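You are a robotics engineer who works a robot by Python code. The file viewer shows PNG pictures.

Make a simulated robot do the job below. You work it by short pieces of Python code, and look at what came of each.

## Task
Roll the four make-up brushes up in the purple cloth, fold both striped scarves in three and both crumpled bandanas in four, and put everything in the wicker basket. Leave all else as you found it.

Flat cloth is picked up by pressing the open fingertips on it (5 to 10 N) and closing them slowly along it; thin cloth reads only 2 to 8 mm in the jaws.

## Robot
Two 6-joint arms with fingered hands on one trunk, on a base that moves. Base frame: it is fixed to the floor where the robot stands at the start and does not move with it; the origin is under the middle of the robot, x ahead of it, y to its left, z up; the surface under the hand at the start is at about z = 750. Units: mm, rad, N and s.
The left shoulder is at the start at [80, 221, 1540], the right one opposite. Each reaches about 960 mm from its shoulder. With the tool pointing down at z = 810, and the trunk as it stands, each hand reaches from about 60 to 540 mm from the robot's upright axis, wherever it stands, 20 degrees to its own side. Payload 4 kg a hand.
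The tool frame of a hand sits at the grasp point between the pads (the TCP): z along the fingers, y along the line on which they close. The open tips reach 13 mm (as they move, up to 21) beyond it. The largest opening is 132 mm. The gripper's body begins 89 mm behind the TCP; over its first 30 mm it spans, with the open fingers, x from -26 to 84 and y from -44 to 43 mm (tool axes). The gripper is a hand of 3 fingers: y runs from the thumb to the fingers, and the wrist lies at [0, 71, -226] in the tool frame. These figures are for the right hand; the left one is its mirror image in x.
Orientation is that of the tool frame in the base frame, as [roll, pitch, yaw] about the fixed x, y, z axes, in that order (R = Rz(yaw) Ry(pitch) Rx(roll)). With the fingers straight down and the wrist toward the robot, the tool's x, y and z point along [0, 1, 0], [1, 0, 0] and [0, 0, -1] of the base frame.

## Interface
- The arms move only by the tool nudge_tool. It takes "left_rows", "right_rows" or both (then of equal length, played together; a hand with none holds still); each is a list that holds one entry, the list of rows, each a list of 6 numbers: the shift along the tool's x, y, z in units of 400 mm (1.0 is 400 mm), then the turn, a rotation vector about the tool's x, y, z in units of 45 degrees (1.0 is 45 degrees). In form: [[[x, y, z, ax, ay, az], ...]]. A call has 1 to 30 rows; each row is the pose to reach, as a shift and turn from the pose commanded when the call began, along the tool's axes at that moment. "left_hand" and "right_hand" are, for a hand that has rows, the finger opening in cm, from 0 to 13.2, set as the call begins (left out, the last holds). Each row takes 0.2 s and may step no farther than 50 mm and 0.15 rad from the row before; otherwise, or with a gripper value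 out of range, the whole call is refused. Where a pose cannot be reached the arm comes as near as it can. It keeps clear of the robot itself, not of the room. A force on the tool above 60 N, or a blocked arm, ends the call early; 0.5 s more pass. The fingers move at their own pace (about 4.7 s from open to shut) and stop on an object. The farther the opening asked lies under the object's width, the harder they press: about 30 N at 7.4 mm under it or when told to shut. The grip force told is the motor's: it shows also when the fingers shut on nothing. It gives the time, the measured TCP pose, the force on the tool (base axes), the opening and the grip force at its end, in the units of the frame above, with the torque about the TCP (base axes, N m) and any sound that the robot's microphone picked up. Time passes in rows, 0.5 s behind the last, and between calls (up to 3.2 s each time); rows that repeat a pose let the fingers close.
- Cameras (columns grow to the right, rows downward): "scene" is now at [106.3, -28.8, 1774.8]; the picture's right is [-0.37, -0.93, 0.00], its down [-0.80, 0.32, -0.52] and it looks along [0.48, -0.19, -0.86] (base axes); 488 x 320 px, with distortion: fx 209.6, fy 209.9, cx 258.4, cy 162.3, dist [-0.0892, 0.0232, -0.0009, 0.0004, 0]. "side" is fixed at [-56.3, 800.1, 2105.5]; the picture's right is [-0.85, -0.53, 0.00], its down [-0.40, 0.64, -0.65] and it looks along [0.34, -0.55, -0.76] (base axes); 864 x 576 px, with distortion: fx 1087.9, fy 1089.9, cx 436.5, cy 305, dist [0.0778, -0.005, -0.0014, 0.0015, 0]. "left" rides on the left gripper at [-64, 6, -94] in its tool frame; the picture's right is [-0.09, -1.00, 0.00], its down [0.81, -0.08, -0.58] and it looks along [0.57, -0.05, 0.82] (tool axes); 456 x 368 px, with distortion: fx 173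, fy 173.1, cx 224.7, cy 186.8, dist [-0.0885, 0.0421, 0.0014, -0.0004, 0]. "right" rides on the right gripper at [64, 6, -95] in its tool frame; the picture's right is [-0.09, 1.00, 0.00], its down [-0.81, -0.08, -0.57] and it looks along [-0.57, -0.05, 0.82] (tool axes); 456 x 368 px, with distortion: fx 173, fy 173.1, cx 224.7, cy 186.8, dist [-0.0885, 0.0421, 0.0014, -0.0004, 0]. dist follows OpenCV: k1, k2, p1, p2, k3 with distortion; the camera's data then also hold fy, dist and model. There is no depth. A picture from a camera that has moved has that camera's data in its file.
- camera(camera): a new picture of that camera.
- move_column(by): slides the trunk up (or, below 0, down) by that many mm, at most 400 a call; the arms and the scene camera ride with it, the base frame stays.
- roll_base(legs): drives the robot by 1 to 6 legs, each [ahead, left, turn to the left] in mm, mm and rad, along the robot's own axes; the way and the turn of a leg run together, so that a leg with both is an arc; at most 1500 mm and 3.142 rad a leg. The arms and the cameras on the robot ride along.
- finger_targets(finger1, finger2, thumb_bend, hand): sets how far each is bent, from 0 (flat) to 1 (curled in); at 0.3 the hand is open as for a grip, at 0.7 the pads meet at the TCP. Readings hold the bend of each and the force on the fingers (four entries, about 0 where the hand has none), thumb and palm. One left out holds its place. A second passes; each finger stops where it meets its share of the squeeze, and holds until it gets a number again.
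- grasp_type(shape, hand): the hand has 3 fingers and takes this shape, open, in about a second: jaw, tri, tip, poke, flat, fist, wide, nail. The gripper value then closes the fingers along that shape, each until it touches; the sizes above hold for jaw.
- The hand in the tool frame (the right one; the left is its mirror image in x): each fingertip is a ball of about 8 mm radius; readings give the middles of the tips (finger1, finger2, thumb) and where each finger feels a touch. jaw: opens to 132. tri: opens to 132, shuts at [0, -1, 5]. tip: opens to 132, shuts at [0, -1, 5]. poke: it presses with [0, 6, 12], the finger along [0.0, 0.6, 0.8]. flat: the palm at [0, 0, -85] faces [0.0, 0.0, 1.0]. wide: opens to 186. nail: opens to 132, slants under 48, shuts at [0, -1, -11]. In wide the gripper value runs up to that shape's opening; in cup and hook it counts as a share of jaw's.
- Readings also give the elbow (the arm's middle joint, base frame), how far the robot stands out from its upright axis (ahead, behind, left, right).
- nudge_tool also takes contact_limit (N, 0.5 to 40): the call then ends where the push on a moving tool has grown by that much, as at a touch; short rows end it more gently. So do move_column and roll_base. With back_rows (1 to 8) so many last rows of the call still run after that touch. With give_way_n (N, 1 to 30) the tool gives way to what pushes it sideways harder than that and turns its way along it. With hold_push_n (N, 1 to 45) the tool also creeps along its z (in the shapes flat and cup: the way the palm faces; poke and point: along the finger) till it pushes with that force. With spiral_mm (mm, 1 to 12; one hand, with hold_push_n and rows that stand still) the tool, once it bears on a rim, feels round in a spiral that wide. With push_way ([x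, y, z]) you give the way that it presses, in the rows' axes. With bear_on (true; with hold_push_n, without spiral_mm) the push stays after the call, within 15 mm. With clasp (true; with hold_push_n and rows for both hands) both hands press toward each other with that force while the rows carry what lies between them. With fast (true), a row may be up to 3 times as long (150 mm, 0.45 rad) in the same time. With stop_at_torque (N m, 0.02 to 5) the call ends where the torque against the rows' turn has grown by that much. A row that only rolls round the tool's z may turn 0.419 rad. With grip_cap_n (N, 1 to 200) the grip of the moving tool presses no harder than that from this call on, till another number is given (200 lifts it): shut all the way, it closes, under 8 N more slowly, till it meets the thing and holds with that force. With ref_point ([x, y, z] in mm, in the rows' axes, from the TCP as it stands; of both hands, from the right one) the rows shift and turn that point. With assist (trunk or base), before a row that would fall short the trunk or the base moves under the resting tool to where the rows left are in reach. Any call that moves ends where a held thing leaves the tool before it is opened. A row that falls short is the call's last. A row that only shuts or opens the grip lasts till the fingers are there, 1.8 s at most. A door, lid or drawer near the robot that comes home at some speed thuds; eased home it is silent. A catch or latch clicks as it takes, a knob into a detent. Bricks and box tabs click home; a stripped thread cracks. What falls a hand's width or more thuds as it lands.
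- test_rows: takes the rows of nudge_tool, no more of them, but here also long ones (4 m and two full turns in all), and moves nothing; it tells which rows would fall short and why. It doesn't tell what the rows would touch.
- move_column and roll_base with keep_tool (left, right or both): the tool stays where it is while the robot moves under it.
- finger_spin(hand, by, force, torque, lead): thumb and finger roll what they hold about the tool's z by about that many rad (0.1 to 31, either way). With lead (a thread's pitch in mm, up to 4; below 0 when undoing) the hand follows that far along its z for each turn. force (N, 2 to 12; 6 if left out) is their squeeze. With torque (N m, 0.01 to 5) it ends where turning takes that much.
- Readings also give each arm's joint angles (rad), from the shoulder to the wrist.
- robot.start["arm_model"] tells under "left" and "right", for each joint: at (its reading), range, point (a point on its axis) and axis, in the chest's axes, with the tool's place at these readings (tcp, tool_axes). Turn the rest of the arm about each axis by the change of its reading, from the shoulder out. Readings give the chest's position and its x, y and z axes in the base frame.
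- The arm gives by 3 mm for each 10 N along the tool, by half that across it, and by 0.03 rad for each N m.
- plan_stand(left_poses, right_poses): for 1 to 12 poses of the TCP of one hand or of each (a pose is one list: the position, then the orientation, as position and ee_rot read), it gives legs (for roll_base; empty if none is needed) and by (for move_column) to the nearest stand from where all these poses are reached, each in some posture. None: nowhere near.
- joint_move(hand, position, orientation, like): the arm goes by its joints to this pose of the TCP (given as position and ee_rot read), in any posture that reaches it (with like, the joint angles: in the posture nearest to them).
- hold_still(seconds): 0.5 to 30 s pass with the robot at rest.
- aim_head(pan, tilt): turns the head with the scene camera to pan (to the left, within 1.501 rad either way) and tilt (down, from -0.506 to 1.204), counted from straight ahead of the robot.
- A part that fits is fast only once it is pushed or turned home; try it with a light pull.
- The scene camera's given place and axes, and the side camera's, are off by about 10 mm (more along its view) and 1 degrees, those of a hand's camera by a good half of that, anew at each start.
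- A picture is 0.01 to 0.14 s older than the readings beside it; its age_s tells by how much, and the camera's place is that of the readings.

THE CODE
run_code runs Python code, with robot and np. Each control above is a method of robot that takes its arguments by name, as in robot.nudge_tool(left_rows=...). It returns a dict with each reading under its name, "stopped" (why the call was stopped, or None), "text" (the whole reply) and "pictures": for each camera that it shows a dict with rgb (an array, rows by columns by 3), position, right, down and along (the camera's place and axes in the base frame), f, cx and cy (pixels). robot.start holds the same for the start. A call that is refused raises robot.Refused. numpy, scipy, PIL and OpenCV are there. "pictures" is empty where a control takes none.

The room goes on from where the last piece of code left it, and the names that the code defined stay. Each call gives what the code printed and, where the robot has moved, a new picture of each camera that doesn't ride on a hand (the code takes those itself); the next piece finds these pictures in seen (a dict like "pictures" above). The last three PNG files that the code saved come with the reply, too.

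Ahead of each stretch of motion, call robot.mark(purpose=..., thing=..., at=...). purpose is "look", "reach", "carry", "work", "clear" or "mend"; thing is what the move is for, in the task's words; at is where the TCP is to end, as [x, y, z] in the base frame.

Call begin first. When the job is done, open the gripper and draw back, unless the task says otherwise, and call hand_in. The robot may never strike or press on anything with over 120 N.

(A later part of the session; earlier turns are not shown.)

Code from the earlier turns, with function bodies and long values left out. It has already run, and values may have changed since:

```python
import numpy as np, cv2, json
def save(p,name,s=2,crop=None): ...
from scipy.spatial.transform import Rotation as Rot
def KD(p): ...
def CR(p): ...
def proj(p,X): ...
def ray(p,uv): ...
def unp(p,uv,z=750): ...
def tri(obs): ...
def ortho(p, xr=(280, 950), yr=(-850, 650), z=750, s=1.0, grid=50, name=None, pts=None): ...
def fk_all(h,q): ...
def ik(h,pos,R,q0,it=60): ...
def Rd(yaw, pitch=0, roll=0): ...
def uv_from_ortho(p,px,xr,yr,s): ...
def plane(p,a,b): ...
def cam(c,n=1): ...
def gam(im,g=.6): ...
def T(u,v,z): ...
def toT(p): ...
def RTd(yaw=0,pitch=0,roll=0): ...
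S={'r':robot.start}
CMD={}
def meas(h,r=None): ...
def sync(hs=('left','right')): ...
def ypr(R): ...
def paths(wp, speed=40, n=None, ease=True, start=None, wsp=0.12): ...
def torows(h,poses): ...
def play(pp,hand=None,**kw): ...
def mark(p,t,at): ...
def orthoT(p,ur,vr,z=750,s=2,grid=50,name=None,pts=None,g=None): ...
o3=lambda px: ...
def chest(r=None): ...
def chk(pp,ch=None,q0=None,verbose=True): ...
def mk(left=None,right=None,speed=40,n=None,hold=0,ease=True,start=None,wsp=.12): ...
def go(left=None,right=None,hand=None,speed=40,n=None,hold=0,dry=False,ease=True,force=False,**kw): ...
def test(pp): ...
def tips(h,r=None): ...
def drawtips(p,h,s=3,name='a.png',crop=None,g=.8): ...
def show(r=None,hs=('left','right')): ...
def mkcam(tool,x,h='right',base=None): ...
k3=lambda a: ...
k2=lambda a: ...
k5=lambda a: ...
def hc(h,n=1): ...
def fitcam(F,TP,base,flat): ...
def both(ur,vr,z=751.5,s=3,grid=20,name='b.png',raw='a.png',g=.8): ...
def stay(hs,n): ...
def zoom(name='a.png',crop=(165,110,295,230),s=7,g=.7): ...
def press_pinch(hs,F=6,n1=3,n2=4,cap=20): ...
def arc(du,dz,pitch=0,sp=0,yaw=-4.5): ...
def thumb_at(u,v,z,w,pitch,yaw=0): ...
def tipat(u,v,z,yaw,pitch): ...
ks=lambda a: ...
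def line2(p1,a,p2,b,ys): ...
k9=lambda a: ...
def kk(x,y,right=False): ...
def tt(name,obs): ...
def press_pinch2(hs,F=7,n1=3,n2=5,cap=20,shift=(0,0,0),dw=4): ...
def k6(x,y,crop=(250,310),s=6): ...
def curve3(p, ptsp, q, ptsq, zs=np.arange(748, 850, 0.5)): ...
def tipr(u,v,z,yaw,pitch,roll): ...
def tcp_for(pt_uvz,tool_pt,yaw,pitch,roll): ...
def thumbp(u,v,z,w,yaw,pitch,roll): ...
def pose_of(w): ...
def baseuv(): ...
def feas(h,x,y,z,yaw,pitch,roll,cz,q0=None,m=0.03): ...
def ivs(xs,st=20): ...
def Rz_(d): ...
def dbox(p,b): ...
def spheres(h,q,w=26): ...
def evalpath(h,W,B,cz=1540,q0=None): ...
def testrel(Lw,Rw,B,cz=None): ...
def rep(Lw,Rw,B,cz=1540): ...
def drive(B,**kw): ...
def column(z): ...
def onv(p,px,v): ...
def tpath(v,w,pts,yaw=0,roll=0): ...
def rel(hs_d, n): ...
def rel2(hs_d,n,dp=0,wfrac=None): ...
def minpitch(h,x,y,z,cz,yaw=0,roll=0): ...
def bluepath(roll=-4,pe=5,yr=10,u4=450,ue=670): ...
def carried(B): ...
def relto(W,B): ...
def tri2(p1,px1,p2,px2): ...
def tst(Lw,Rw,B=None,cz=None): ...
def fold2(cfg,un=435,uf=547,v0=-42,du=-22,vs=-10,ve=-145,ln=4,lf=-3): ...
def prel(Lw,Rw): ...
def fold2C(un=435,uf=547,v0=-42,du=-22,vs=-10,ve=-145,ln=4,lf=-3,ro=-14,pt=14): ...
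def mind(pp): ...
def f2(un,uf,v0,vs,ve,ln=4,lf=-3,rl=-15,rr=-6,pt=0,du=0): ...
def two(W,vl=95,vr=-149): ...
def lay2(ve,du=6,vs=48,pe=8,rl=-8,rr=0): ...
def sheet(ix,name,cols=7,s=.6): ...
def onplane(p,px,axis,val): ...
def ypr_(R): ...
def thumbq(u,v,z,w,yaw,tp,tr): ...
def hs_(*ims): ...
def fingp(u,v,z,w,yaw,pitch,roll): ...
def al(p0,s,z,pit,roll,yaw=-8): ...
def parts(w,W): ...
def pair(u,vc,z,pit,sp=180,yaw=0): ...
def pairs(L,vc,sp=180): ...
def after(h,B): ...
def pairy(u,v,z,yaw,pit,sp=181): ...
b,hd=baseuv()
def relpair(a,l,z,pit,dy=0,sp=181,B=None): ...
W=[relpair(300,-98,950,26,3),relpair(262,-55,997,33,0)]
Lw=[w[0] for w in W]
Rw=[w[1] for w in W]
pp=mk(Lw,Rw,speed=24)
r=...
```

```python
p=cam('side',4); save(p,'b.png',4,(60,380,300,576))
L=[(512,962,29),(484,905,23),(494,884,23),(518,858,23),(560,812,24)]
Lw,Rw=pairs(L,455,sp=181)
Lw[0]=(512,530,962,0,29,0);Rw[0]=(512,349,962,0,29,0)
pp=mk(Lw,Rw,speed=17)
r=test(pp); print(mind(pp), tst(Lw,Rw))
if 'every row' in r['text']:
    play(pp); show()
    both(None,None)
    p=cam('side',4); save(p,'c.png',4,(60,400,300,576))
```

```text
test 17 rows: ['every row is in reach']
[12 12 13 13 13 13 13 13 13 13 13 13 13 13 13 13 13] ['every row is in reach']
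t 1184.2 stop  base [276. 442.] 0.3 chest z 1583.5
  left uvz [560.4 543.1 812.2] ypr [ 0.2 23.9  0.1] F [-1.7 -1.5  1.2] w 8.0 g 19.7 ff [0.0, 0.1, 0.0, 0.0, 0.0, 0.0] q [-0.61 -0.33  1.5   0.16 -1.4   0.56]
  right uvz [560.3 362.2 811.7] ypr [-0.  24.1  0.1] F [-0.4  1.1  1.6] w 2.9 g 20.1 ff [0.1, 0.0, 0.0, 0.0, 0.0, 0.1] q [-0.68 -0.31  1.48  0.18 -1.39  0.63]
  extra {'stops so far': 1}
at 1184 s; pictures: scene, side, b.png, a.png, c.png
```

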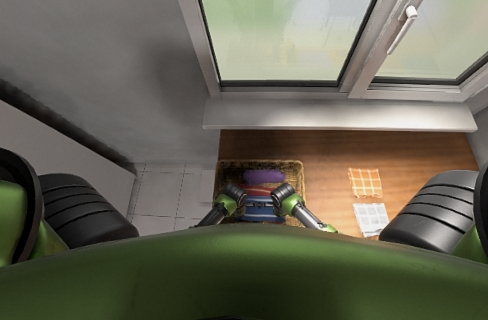

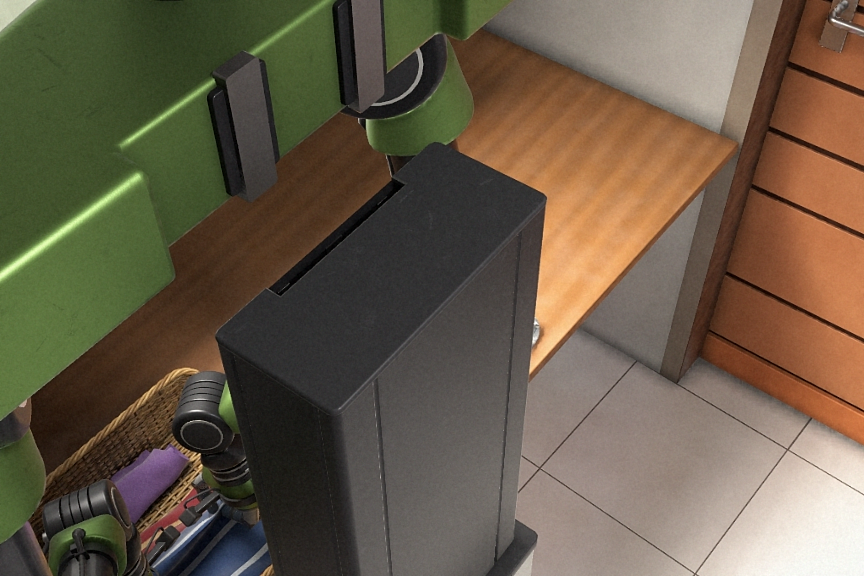

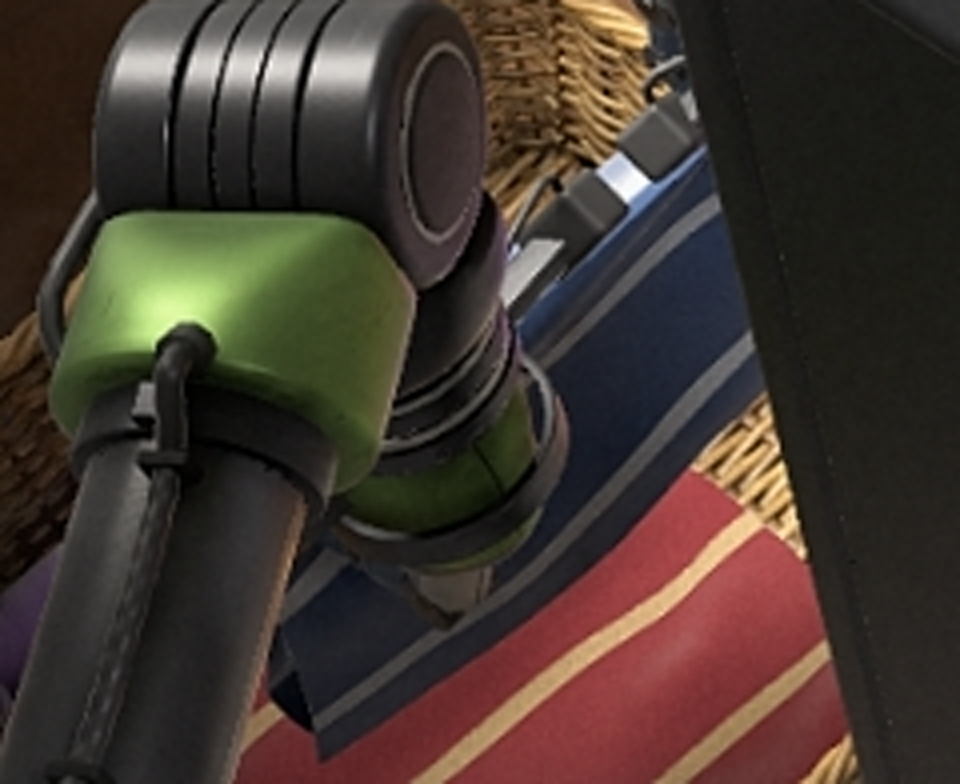

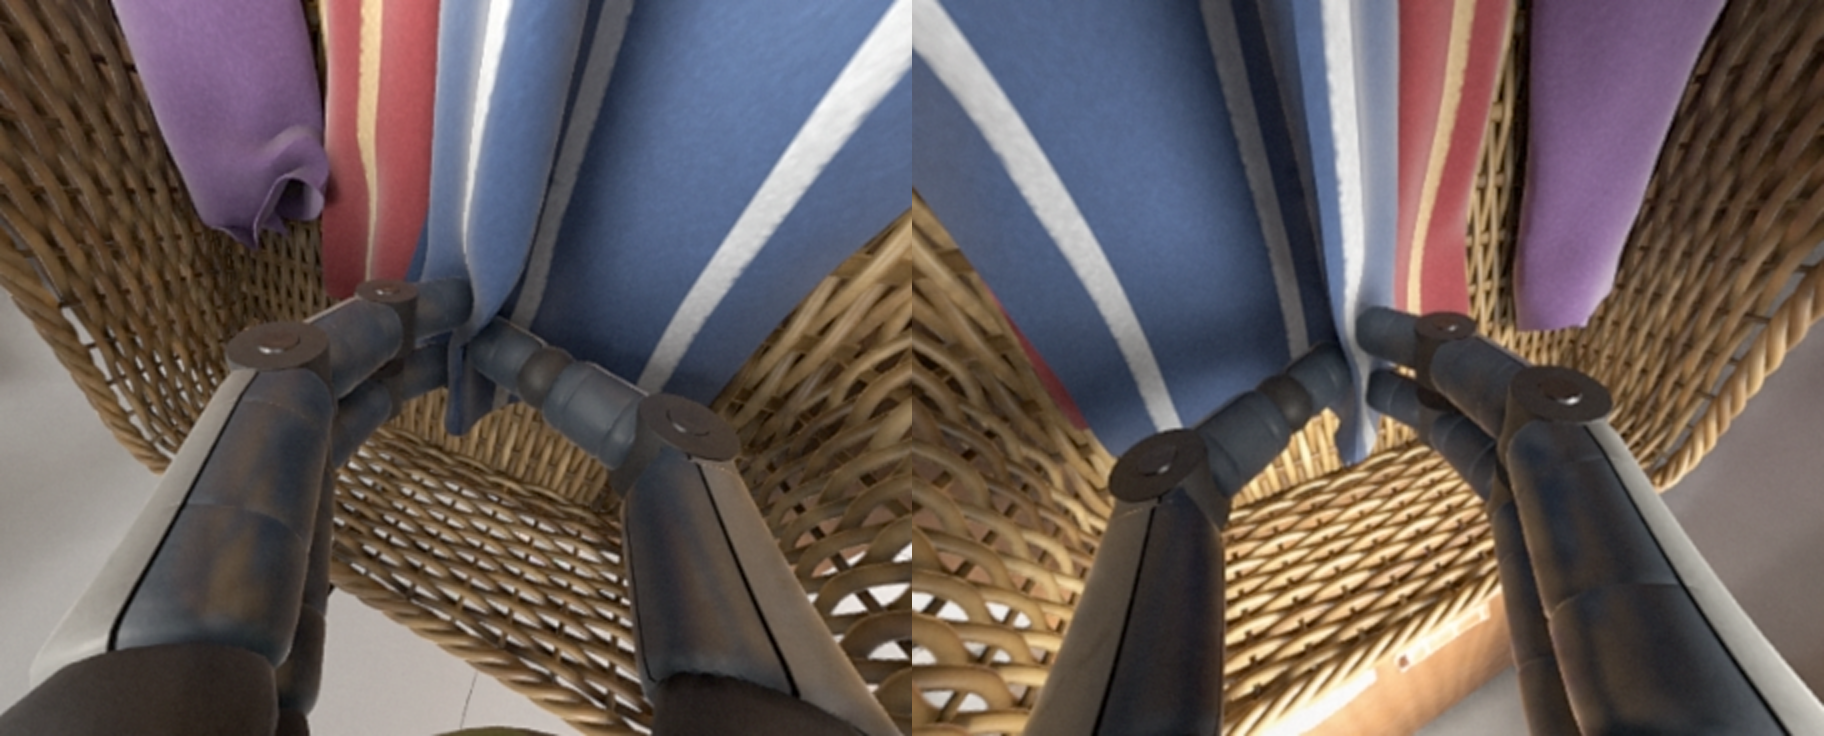

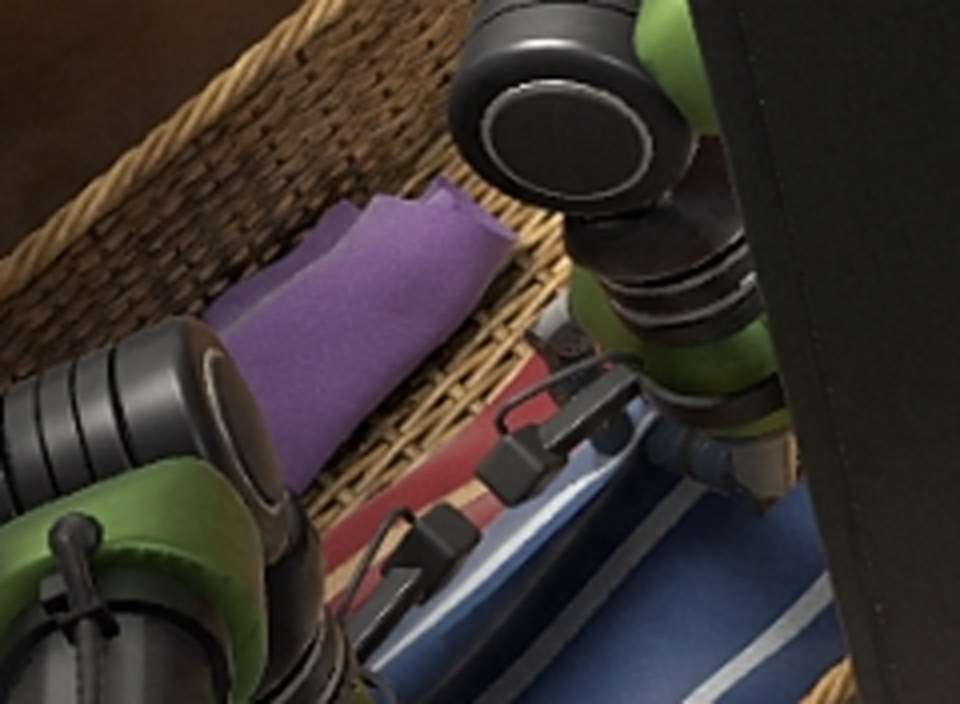

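```python
both((430,700),((440,620),(290,470)),z=768,s=4)
l=hc('left');r_=hc('right')
# stub edge: intersect rays with planes of constant v to get (u,z)
for nm,pic,px,v in [('L top2 stub',l,(434/2,100/2),500),('L stub',l,(425/2,220/2),525),('L bottom',l,(402/2,275/2),545),('R stub',r_,((1397-912)/2,100/2),405),('R stub',r_,((1397-912)/2,290/2),368)]:
    print(nm,[np.round(onplane(pic,px,2,z),0) for z in (795,785,775,768)])
```

```text
L top2 stub [array([585., 481., 795.]), array([590., 480., 785.]), array([595., 479., 775.]), array([598., 479., 768.])]
L stub [array([586., 513., 795.]), array([591., 515., 785.]), array([596., 517., 775.]), array([599., 519., 768.])]
L bottom [array([594., 533., 795.]), array([599., 538., 785.]), array([605., 542., 775.]), array([609., 545., 768.])]
R stub [array([582., 432., 795.]), array([588., 432., 785.]), array([593., 433., 775.]), array([597., 434., 768.])]
R stub [array([580., 379., 795.]), array([586., 374., 785.]), array([591., 369., 775.]), array([595., 366., 768.])]
at 1184 s; pictures: a.png, b.png
```

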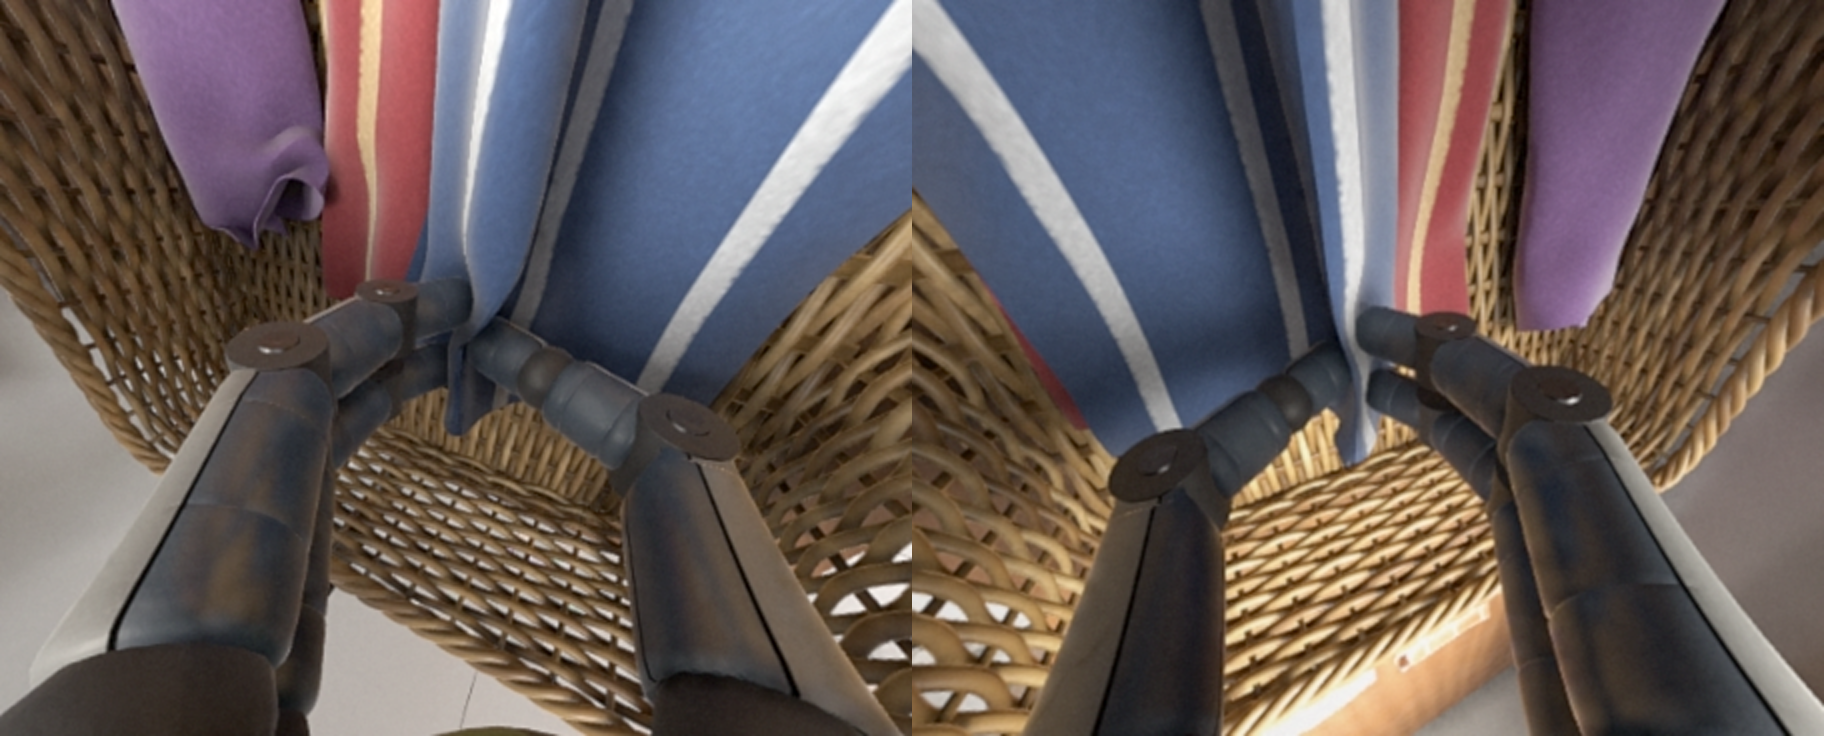

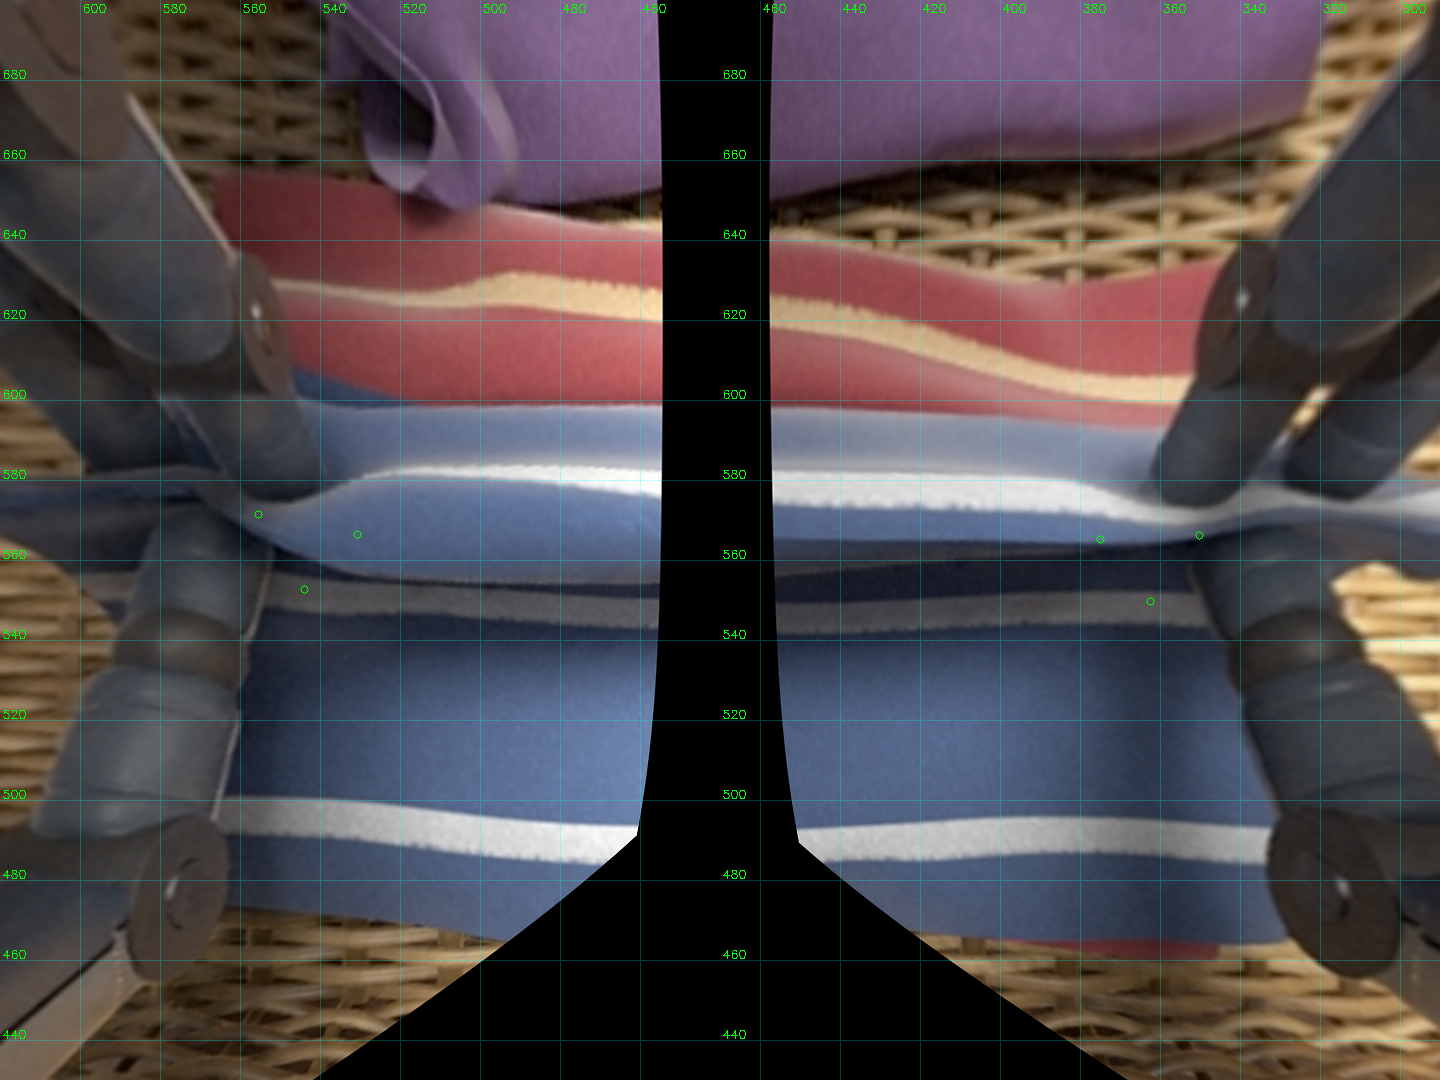

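```python
Lw=[(578,545.5,803,0,25,0),(579,545.5,792,0,24,0),(578,545.5,783,0,16,0)]
Rw=[(578,364.5,803,0,25,0),(579,364.5,792,0,24,0),(578,364.5,783,0,16,0)]
pp=mk(Lw,Rw,n=6)
r=test(pp); print(mind(pp))
if 'every row' in r['text']:
    play(pp); show(); print(toT(tips('left')).round(1),toT(tips('right')).round(1))
    both((430,700),((440,620),(290,470)),z=768,s=4)
```

```text
test 6 rows: ['every row is in reach']
[13 13 13 13 13 13]
t 1186.0 stop  base [276. 442.] 0.4 chest z 1583.5
  left uvz [579.1 543.3 783.8] ypr [ 0.2 16.1  0. ] F [ 0.1 -1.6  2.7] w 8.0 g 20.2 ff [0.0, 0.0, 0.0, 0.0, 0.0, 0.0] q [-0.5  -0.19  1.29  0.2  -1.48  0.44]
  right uvz [579.1 362.8 783.2] ypr [-0.1 16.   0.3] F [-0.1  0.9  4.3] w 2.9 g 20.5 ff [0.0, 0.1, 0.1, 0.1, 0.0, 0.0] q [-0.55 -0.17  1.27  0.22 -1.47  0.49]
  extra {'stops so far': 1}
[[584.8 530.9 780.9]
 [589.8 555.5 781.7]
 [570.8 544.1 780.8]] [[584.4 375.  780.6]
 [584.6 350.8 779.8]
 [567.3 363.  776.2]]
at 1186 s; pictures: scene, side, a.png, b.png
```

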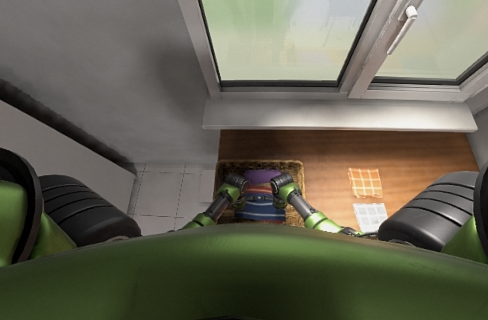

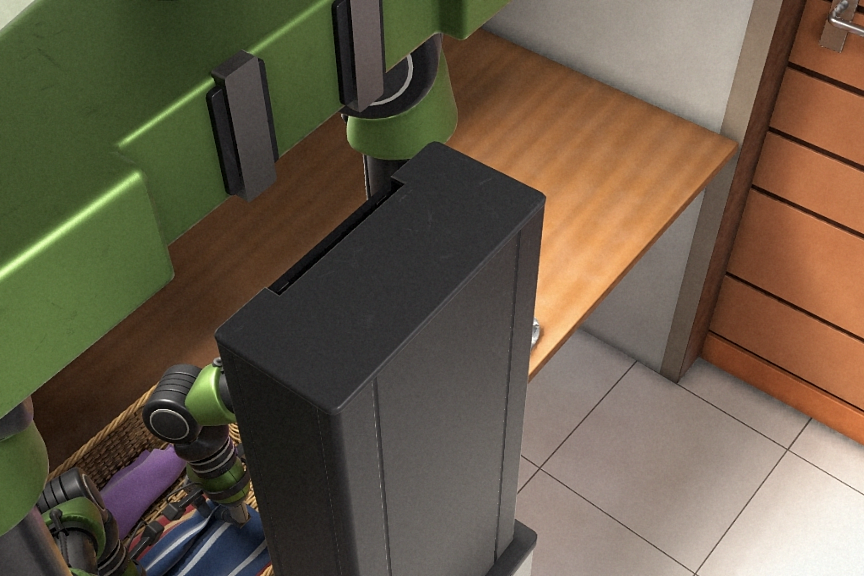

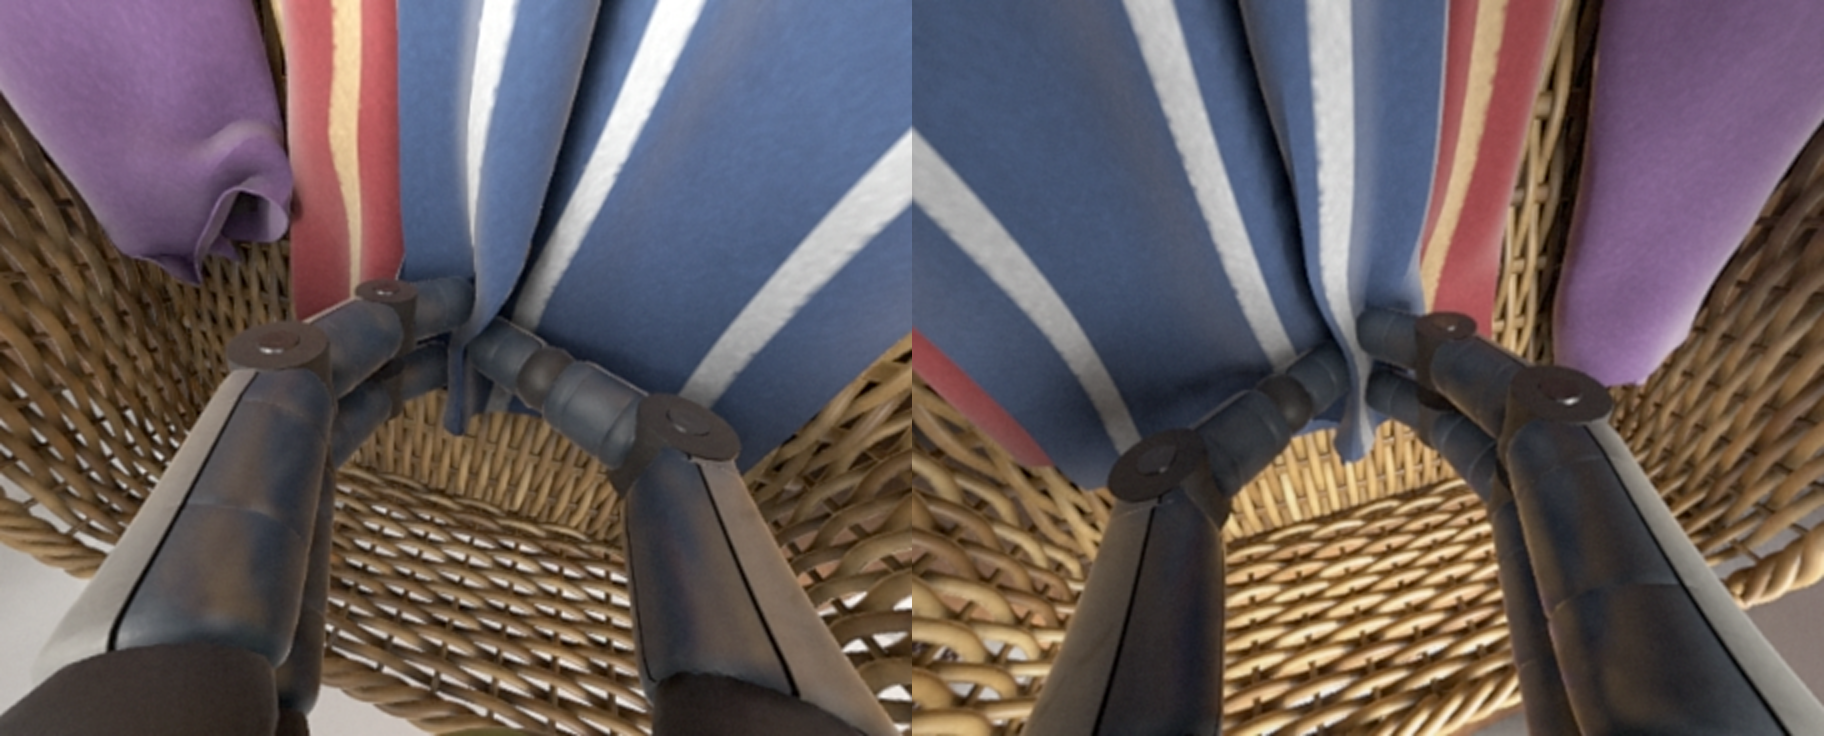

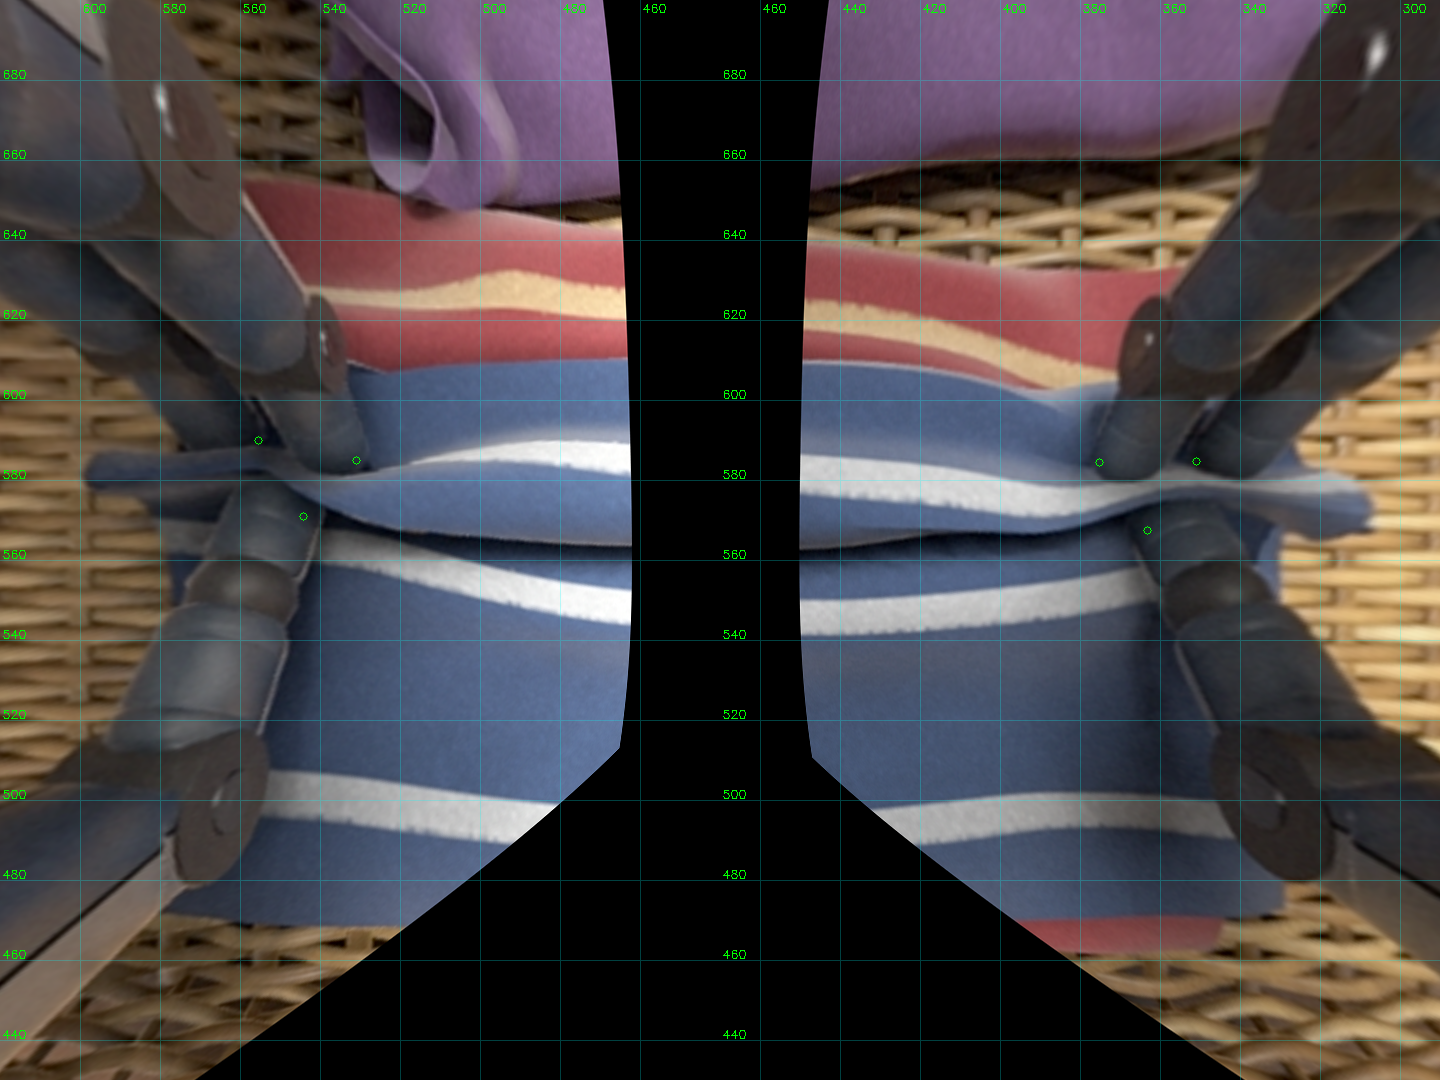

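```python
pp=mk([(579,545.5,782.5,0,1,0)],[(578,364.5,782,0,1,0)],n=3)
r=play(pp); show()
pp=mk([(600,545.5,782,0,1,0)],[(600,364.5,781.5,0,1,0)],n=8,ease=False,hold=1)
r=play(pp,hand={'left':50,'right':48},hold_push_n=4.5); show(); print(toT(tips('left')).round(1),toT(tips('right')).round(1))
both((430,700),((440,620),(290,470)),z=770,s=4)
```

```text
t 1187.5 stop  base [276. 442.] 0.4 chest z 1583.5
  left uvz [579.7 543.4 783.3] ypr [0.1 1.  0. ] F [-0.3 -1.7  2.3] w 8.0 g 20.0 ff [0.0, 0.1, 0.0, 0.1, 0.0, 0.0] q [-0.4  -0.02  1.09  0.25 -1.7   0.36]
  right uvz [578.  362.7 781.8] ypr [-0.2  1.   0.3] F [-0.7  0.7  1.8] w 2.9 g 20.5 ff [0.1, 0.0, 0.1, 0.0, 0.0, 0.0] q [-0.45 -0.01  1.07  0.29 -1.68  0.4 ]
  extra {'stops so far': 1}
t 1189.7 stop  base [276. 442.] 0.4 chest z 1583.5
  left uvz [600.7 543.3 777.7] ypr [0.2 1.1 0.1] F [-1.5 -0.2  1.3] w 50.2 g 0.1 ff [0.0, 0.0, 0.0, 0.0, 0.1, 0.0] q [-0.38  0.04  1.    0.24 -1.68  0.33]
  right uvz [601.  362.9 776.4] ypr [-0.2  0.9  0.2] F [-1.3  0.1  2.4] w 48.5 g 0.1 ff [0.0, 0.0, 0.1, 0.1, 0.1, 0.0] q [-0.42  0.06  0.97  0.27 -1.66  0.36]
  extra {'stops so far': 1}
[[632.5 531.1 773.6]
 [633.7 555.7 773.1]
 [566.  542.7 772.5]] [[633.3 376.  771.9]
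 [632.2 351.3 771.3]
 [569.  362.7 772.1]]
at 1190 s; pictures: scene, side, a.png, b.png
```

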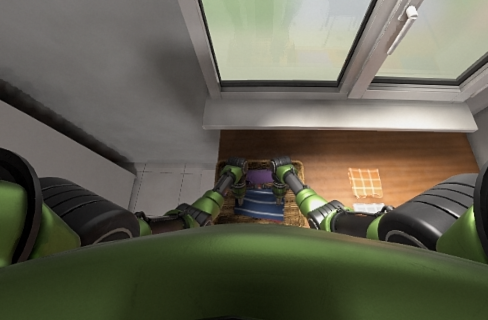

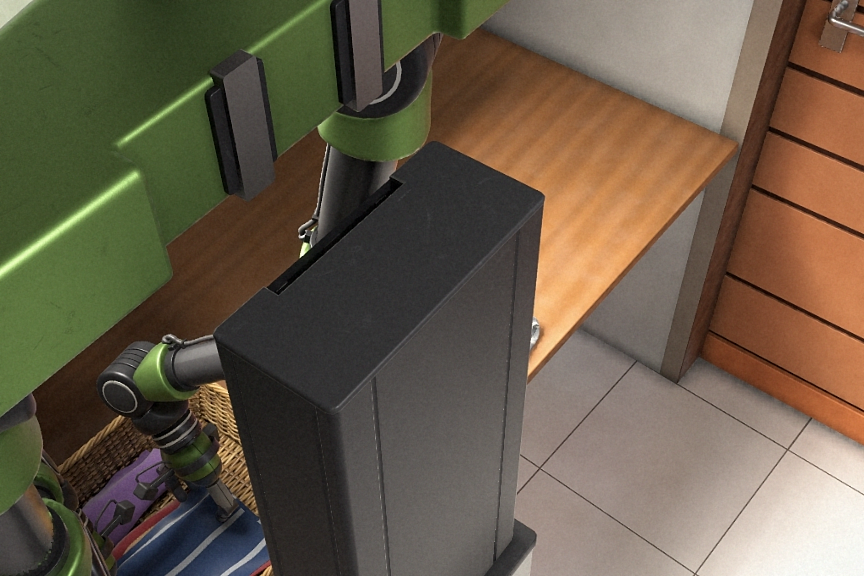

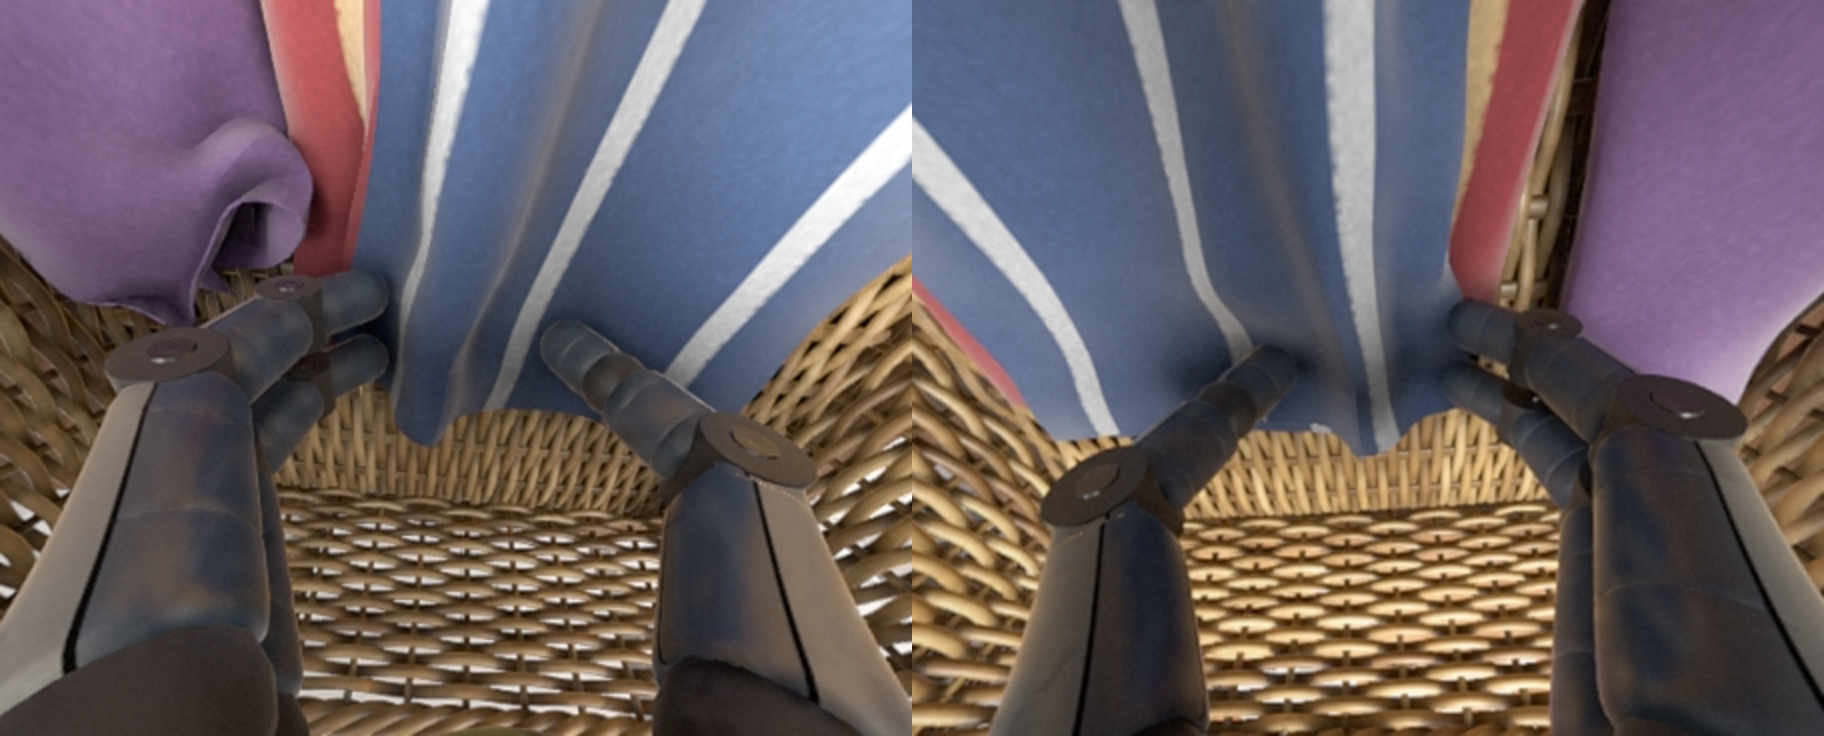

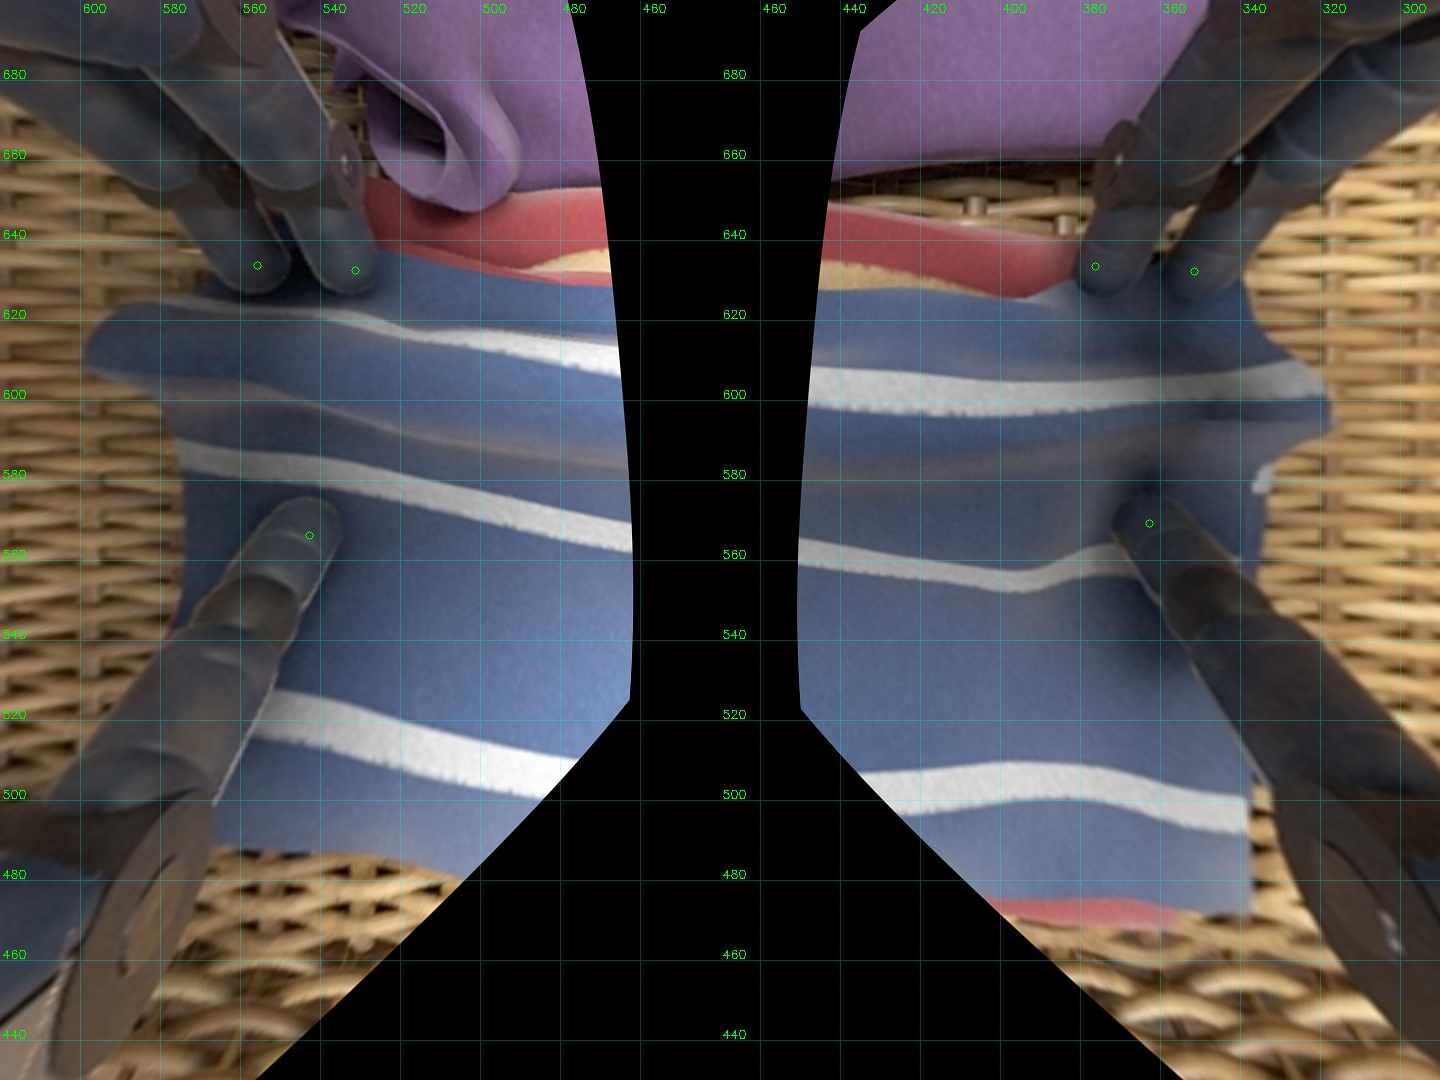

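```python
mark('work','blue striped scarf',(598,455,776))
r=play(stay(['left','right'],3),hold_push_n=5.5); show()
zl=toT(CMD['left'][0])[2]; zr=toT(CMD['right'][0])[2]
pp=mk([(597.5,545.5,zl,0,1.5,0)],[(603,362,zr,0,1,0)],n=4,ease=False,hold=1)
r=play(pp,hand={'left':73,'right':62},hold_push_n=5.5); show(); print(toT(tips('left')).round(1),toT(tips('right')).round(1))
both((430,700),((440,620),(290,470)),z=770,s=4)
```

```text
t 1191.0 stop  base [276. 442.] 0.4 chest z 1583.5
  left uvz [600.7 543.2 776.6] ypr [0.2 1.2 0.1] F [-2.  -0.6  3.9] w 49.8 g 0.1 ff [0.1, 0.0, 0.0, 0.1, 0.1, 0.0] q [-0.38  0.05  0.99  0.23 -1.68  0.33]
  right uvz [600.3 362.9 776.3] ypr [-0.2  0.7  0.2] F [-1.5 -0.1  4.8] w 47.2 g 0.1 ff [0.0, 0.0, 0.0, 0.0, 0.1, 0.0] q [-0.42  0.07  0.96  0.27 -1.66  0.36]
  extra {'left_mean force': [-1.72, -0.47, 3.27], 'right_mean force': [-1.35, 0.01, 4.32], 'stops so far': 1}
t 1192.7 stop  base [276. 442.] 0.4 chest z 1583.6
  left uvz [597.2 545.8 774.4] ypr [-0.3  1.2  0.1] F [-0.3  0.6  5.2] w 36.1 g 1.8 ff [0.0, 0.0, 0.1, 0.0, 0.2, 0.1] q [-0.38  0.04  0.99  0.23 -1.67  0.32]
  right uvz [602.4 361.9 774.8] ypr [ 0.2  0.8 -0.2] F [-2.   1.5  6.1] w 63.0 g 0.0 ff [0.0, 0.0, 0.1, 0.0, 0.0, 0.0] q [-0.42  0.08  0.94  0.26 -1.66  0.36]
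  extra {'stops so far': 1}
[[621.8 533.4 771.4]
 [622.8 557.8 770. ]
 [574.2 545.8 770.9]] [[640.3 373.7 770.2]
 [640.3 349.8 770.9]
 [560.6 361.4 770.3]]
at 1193 s; pictures: scene, side, a.png, b.png
```

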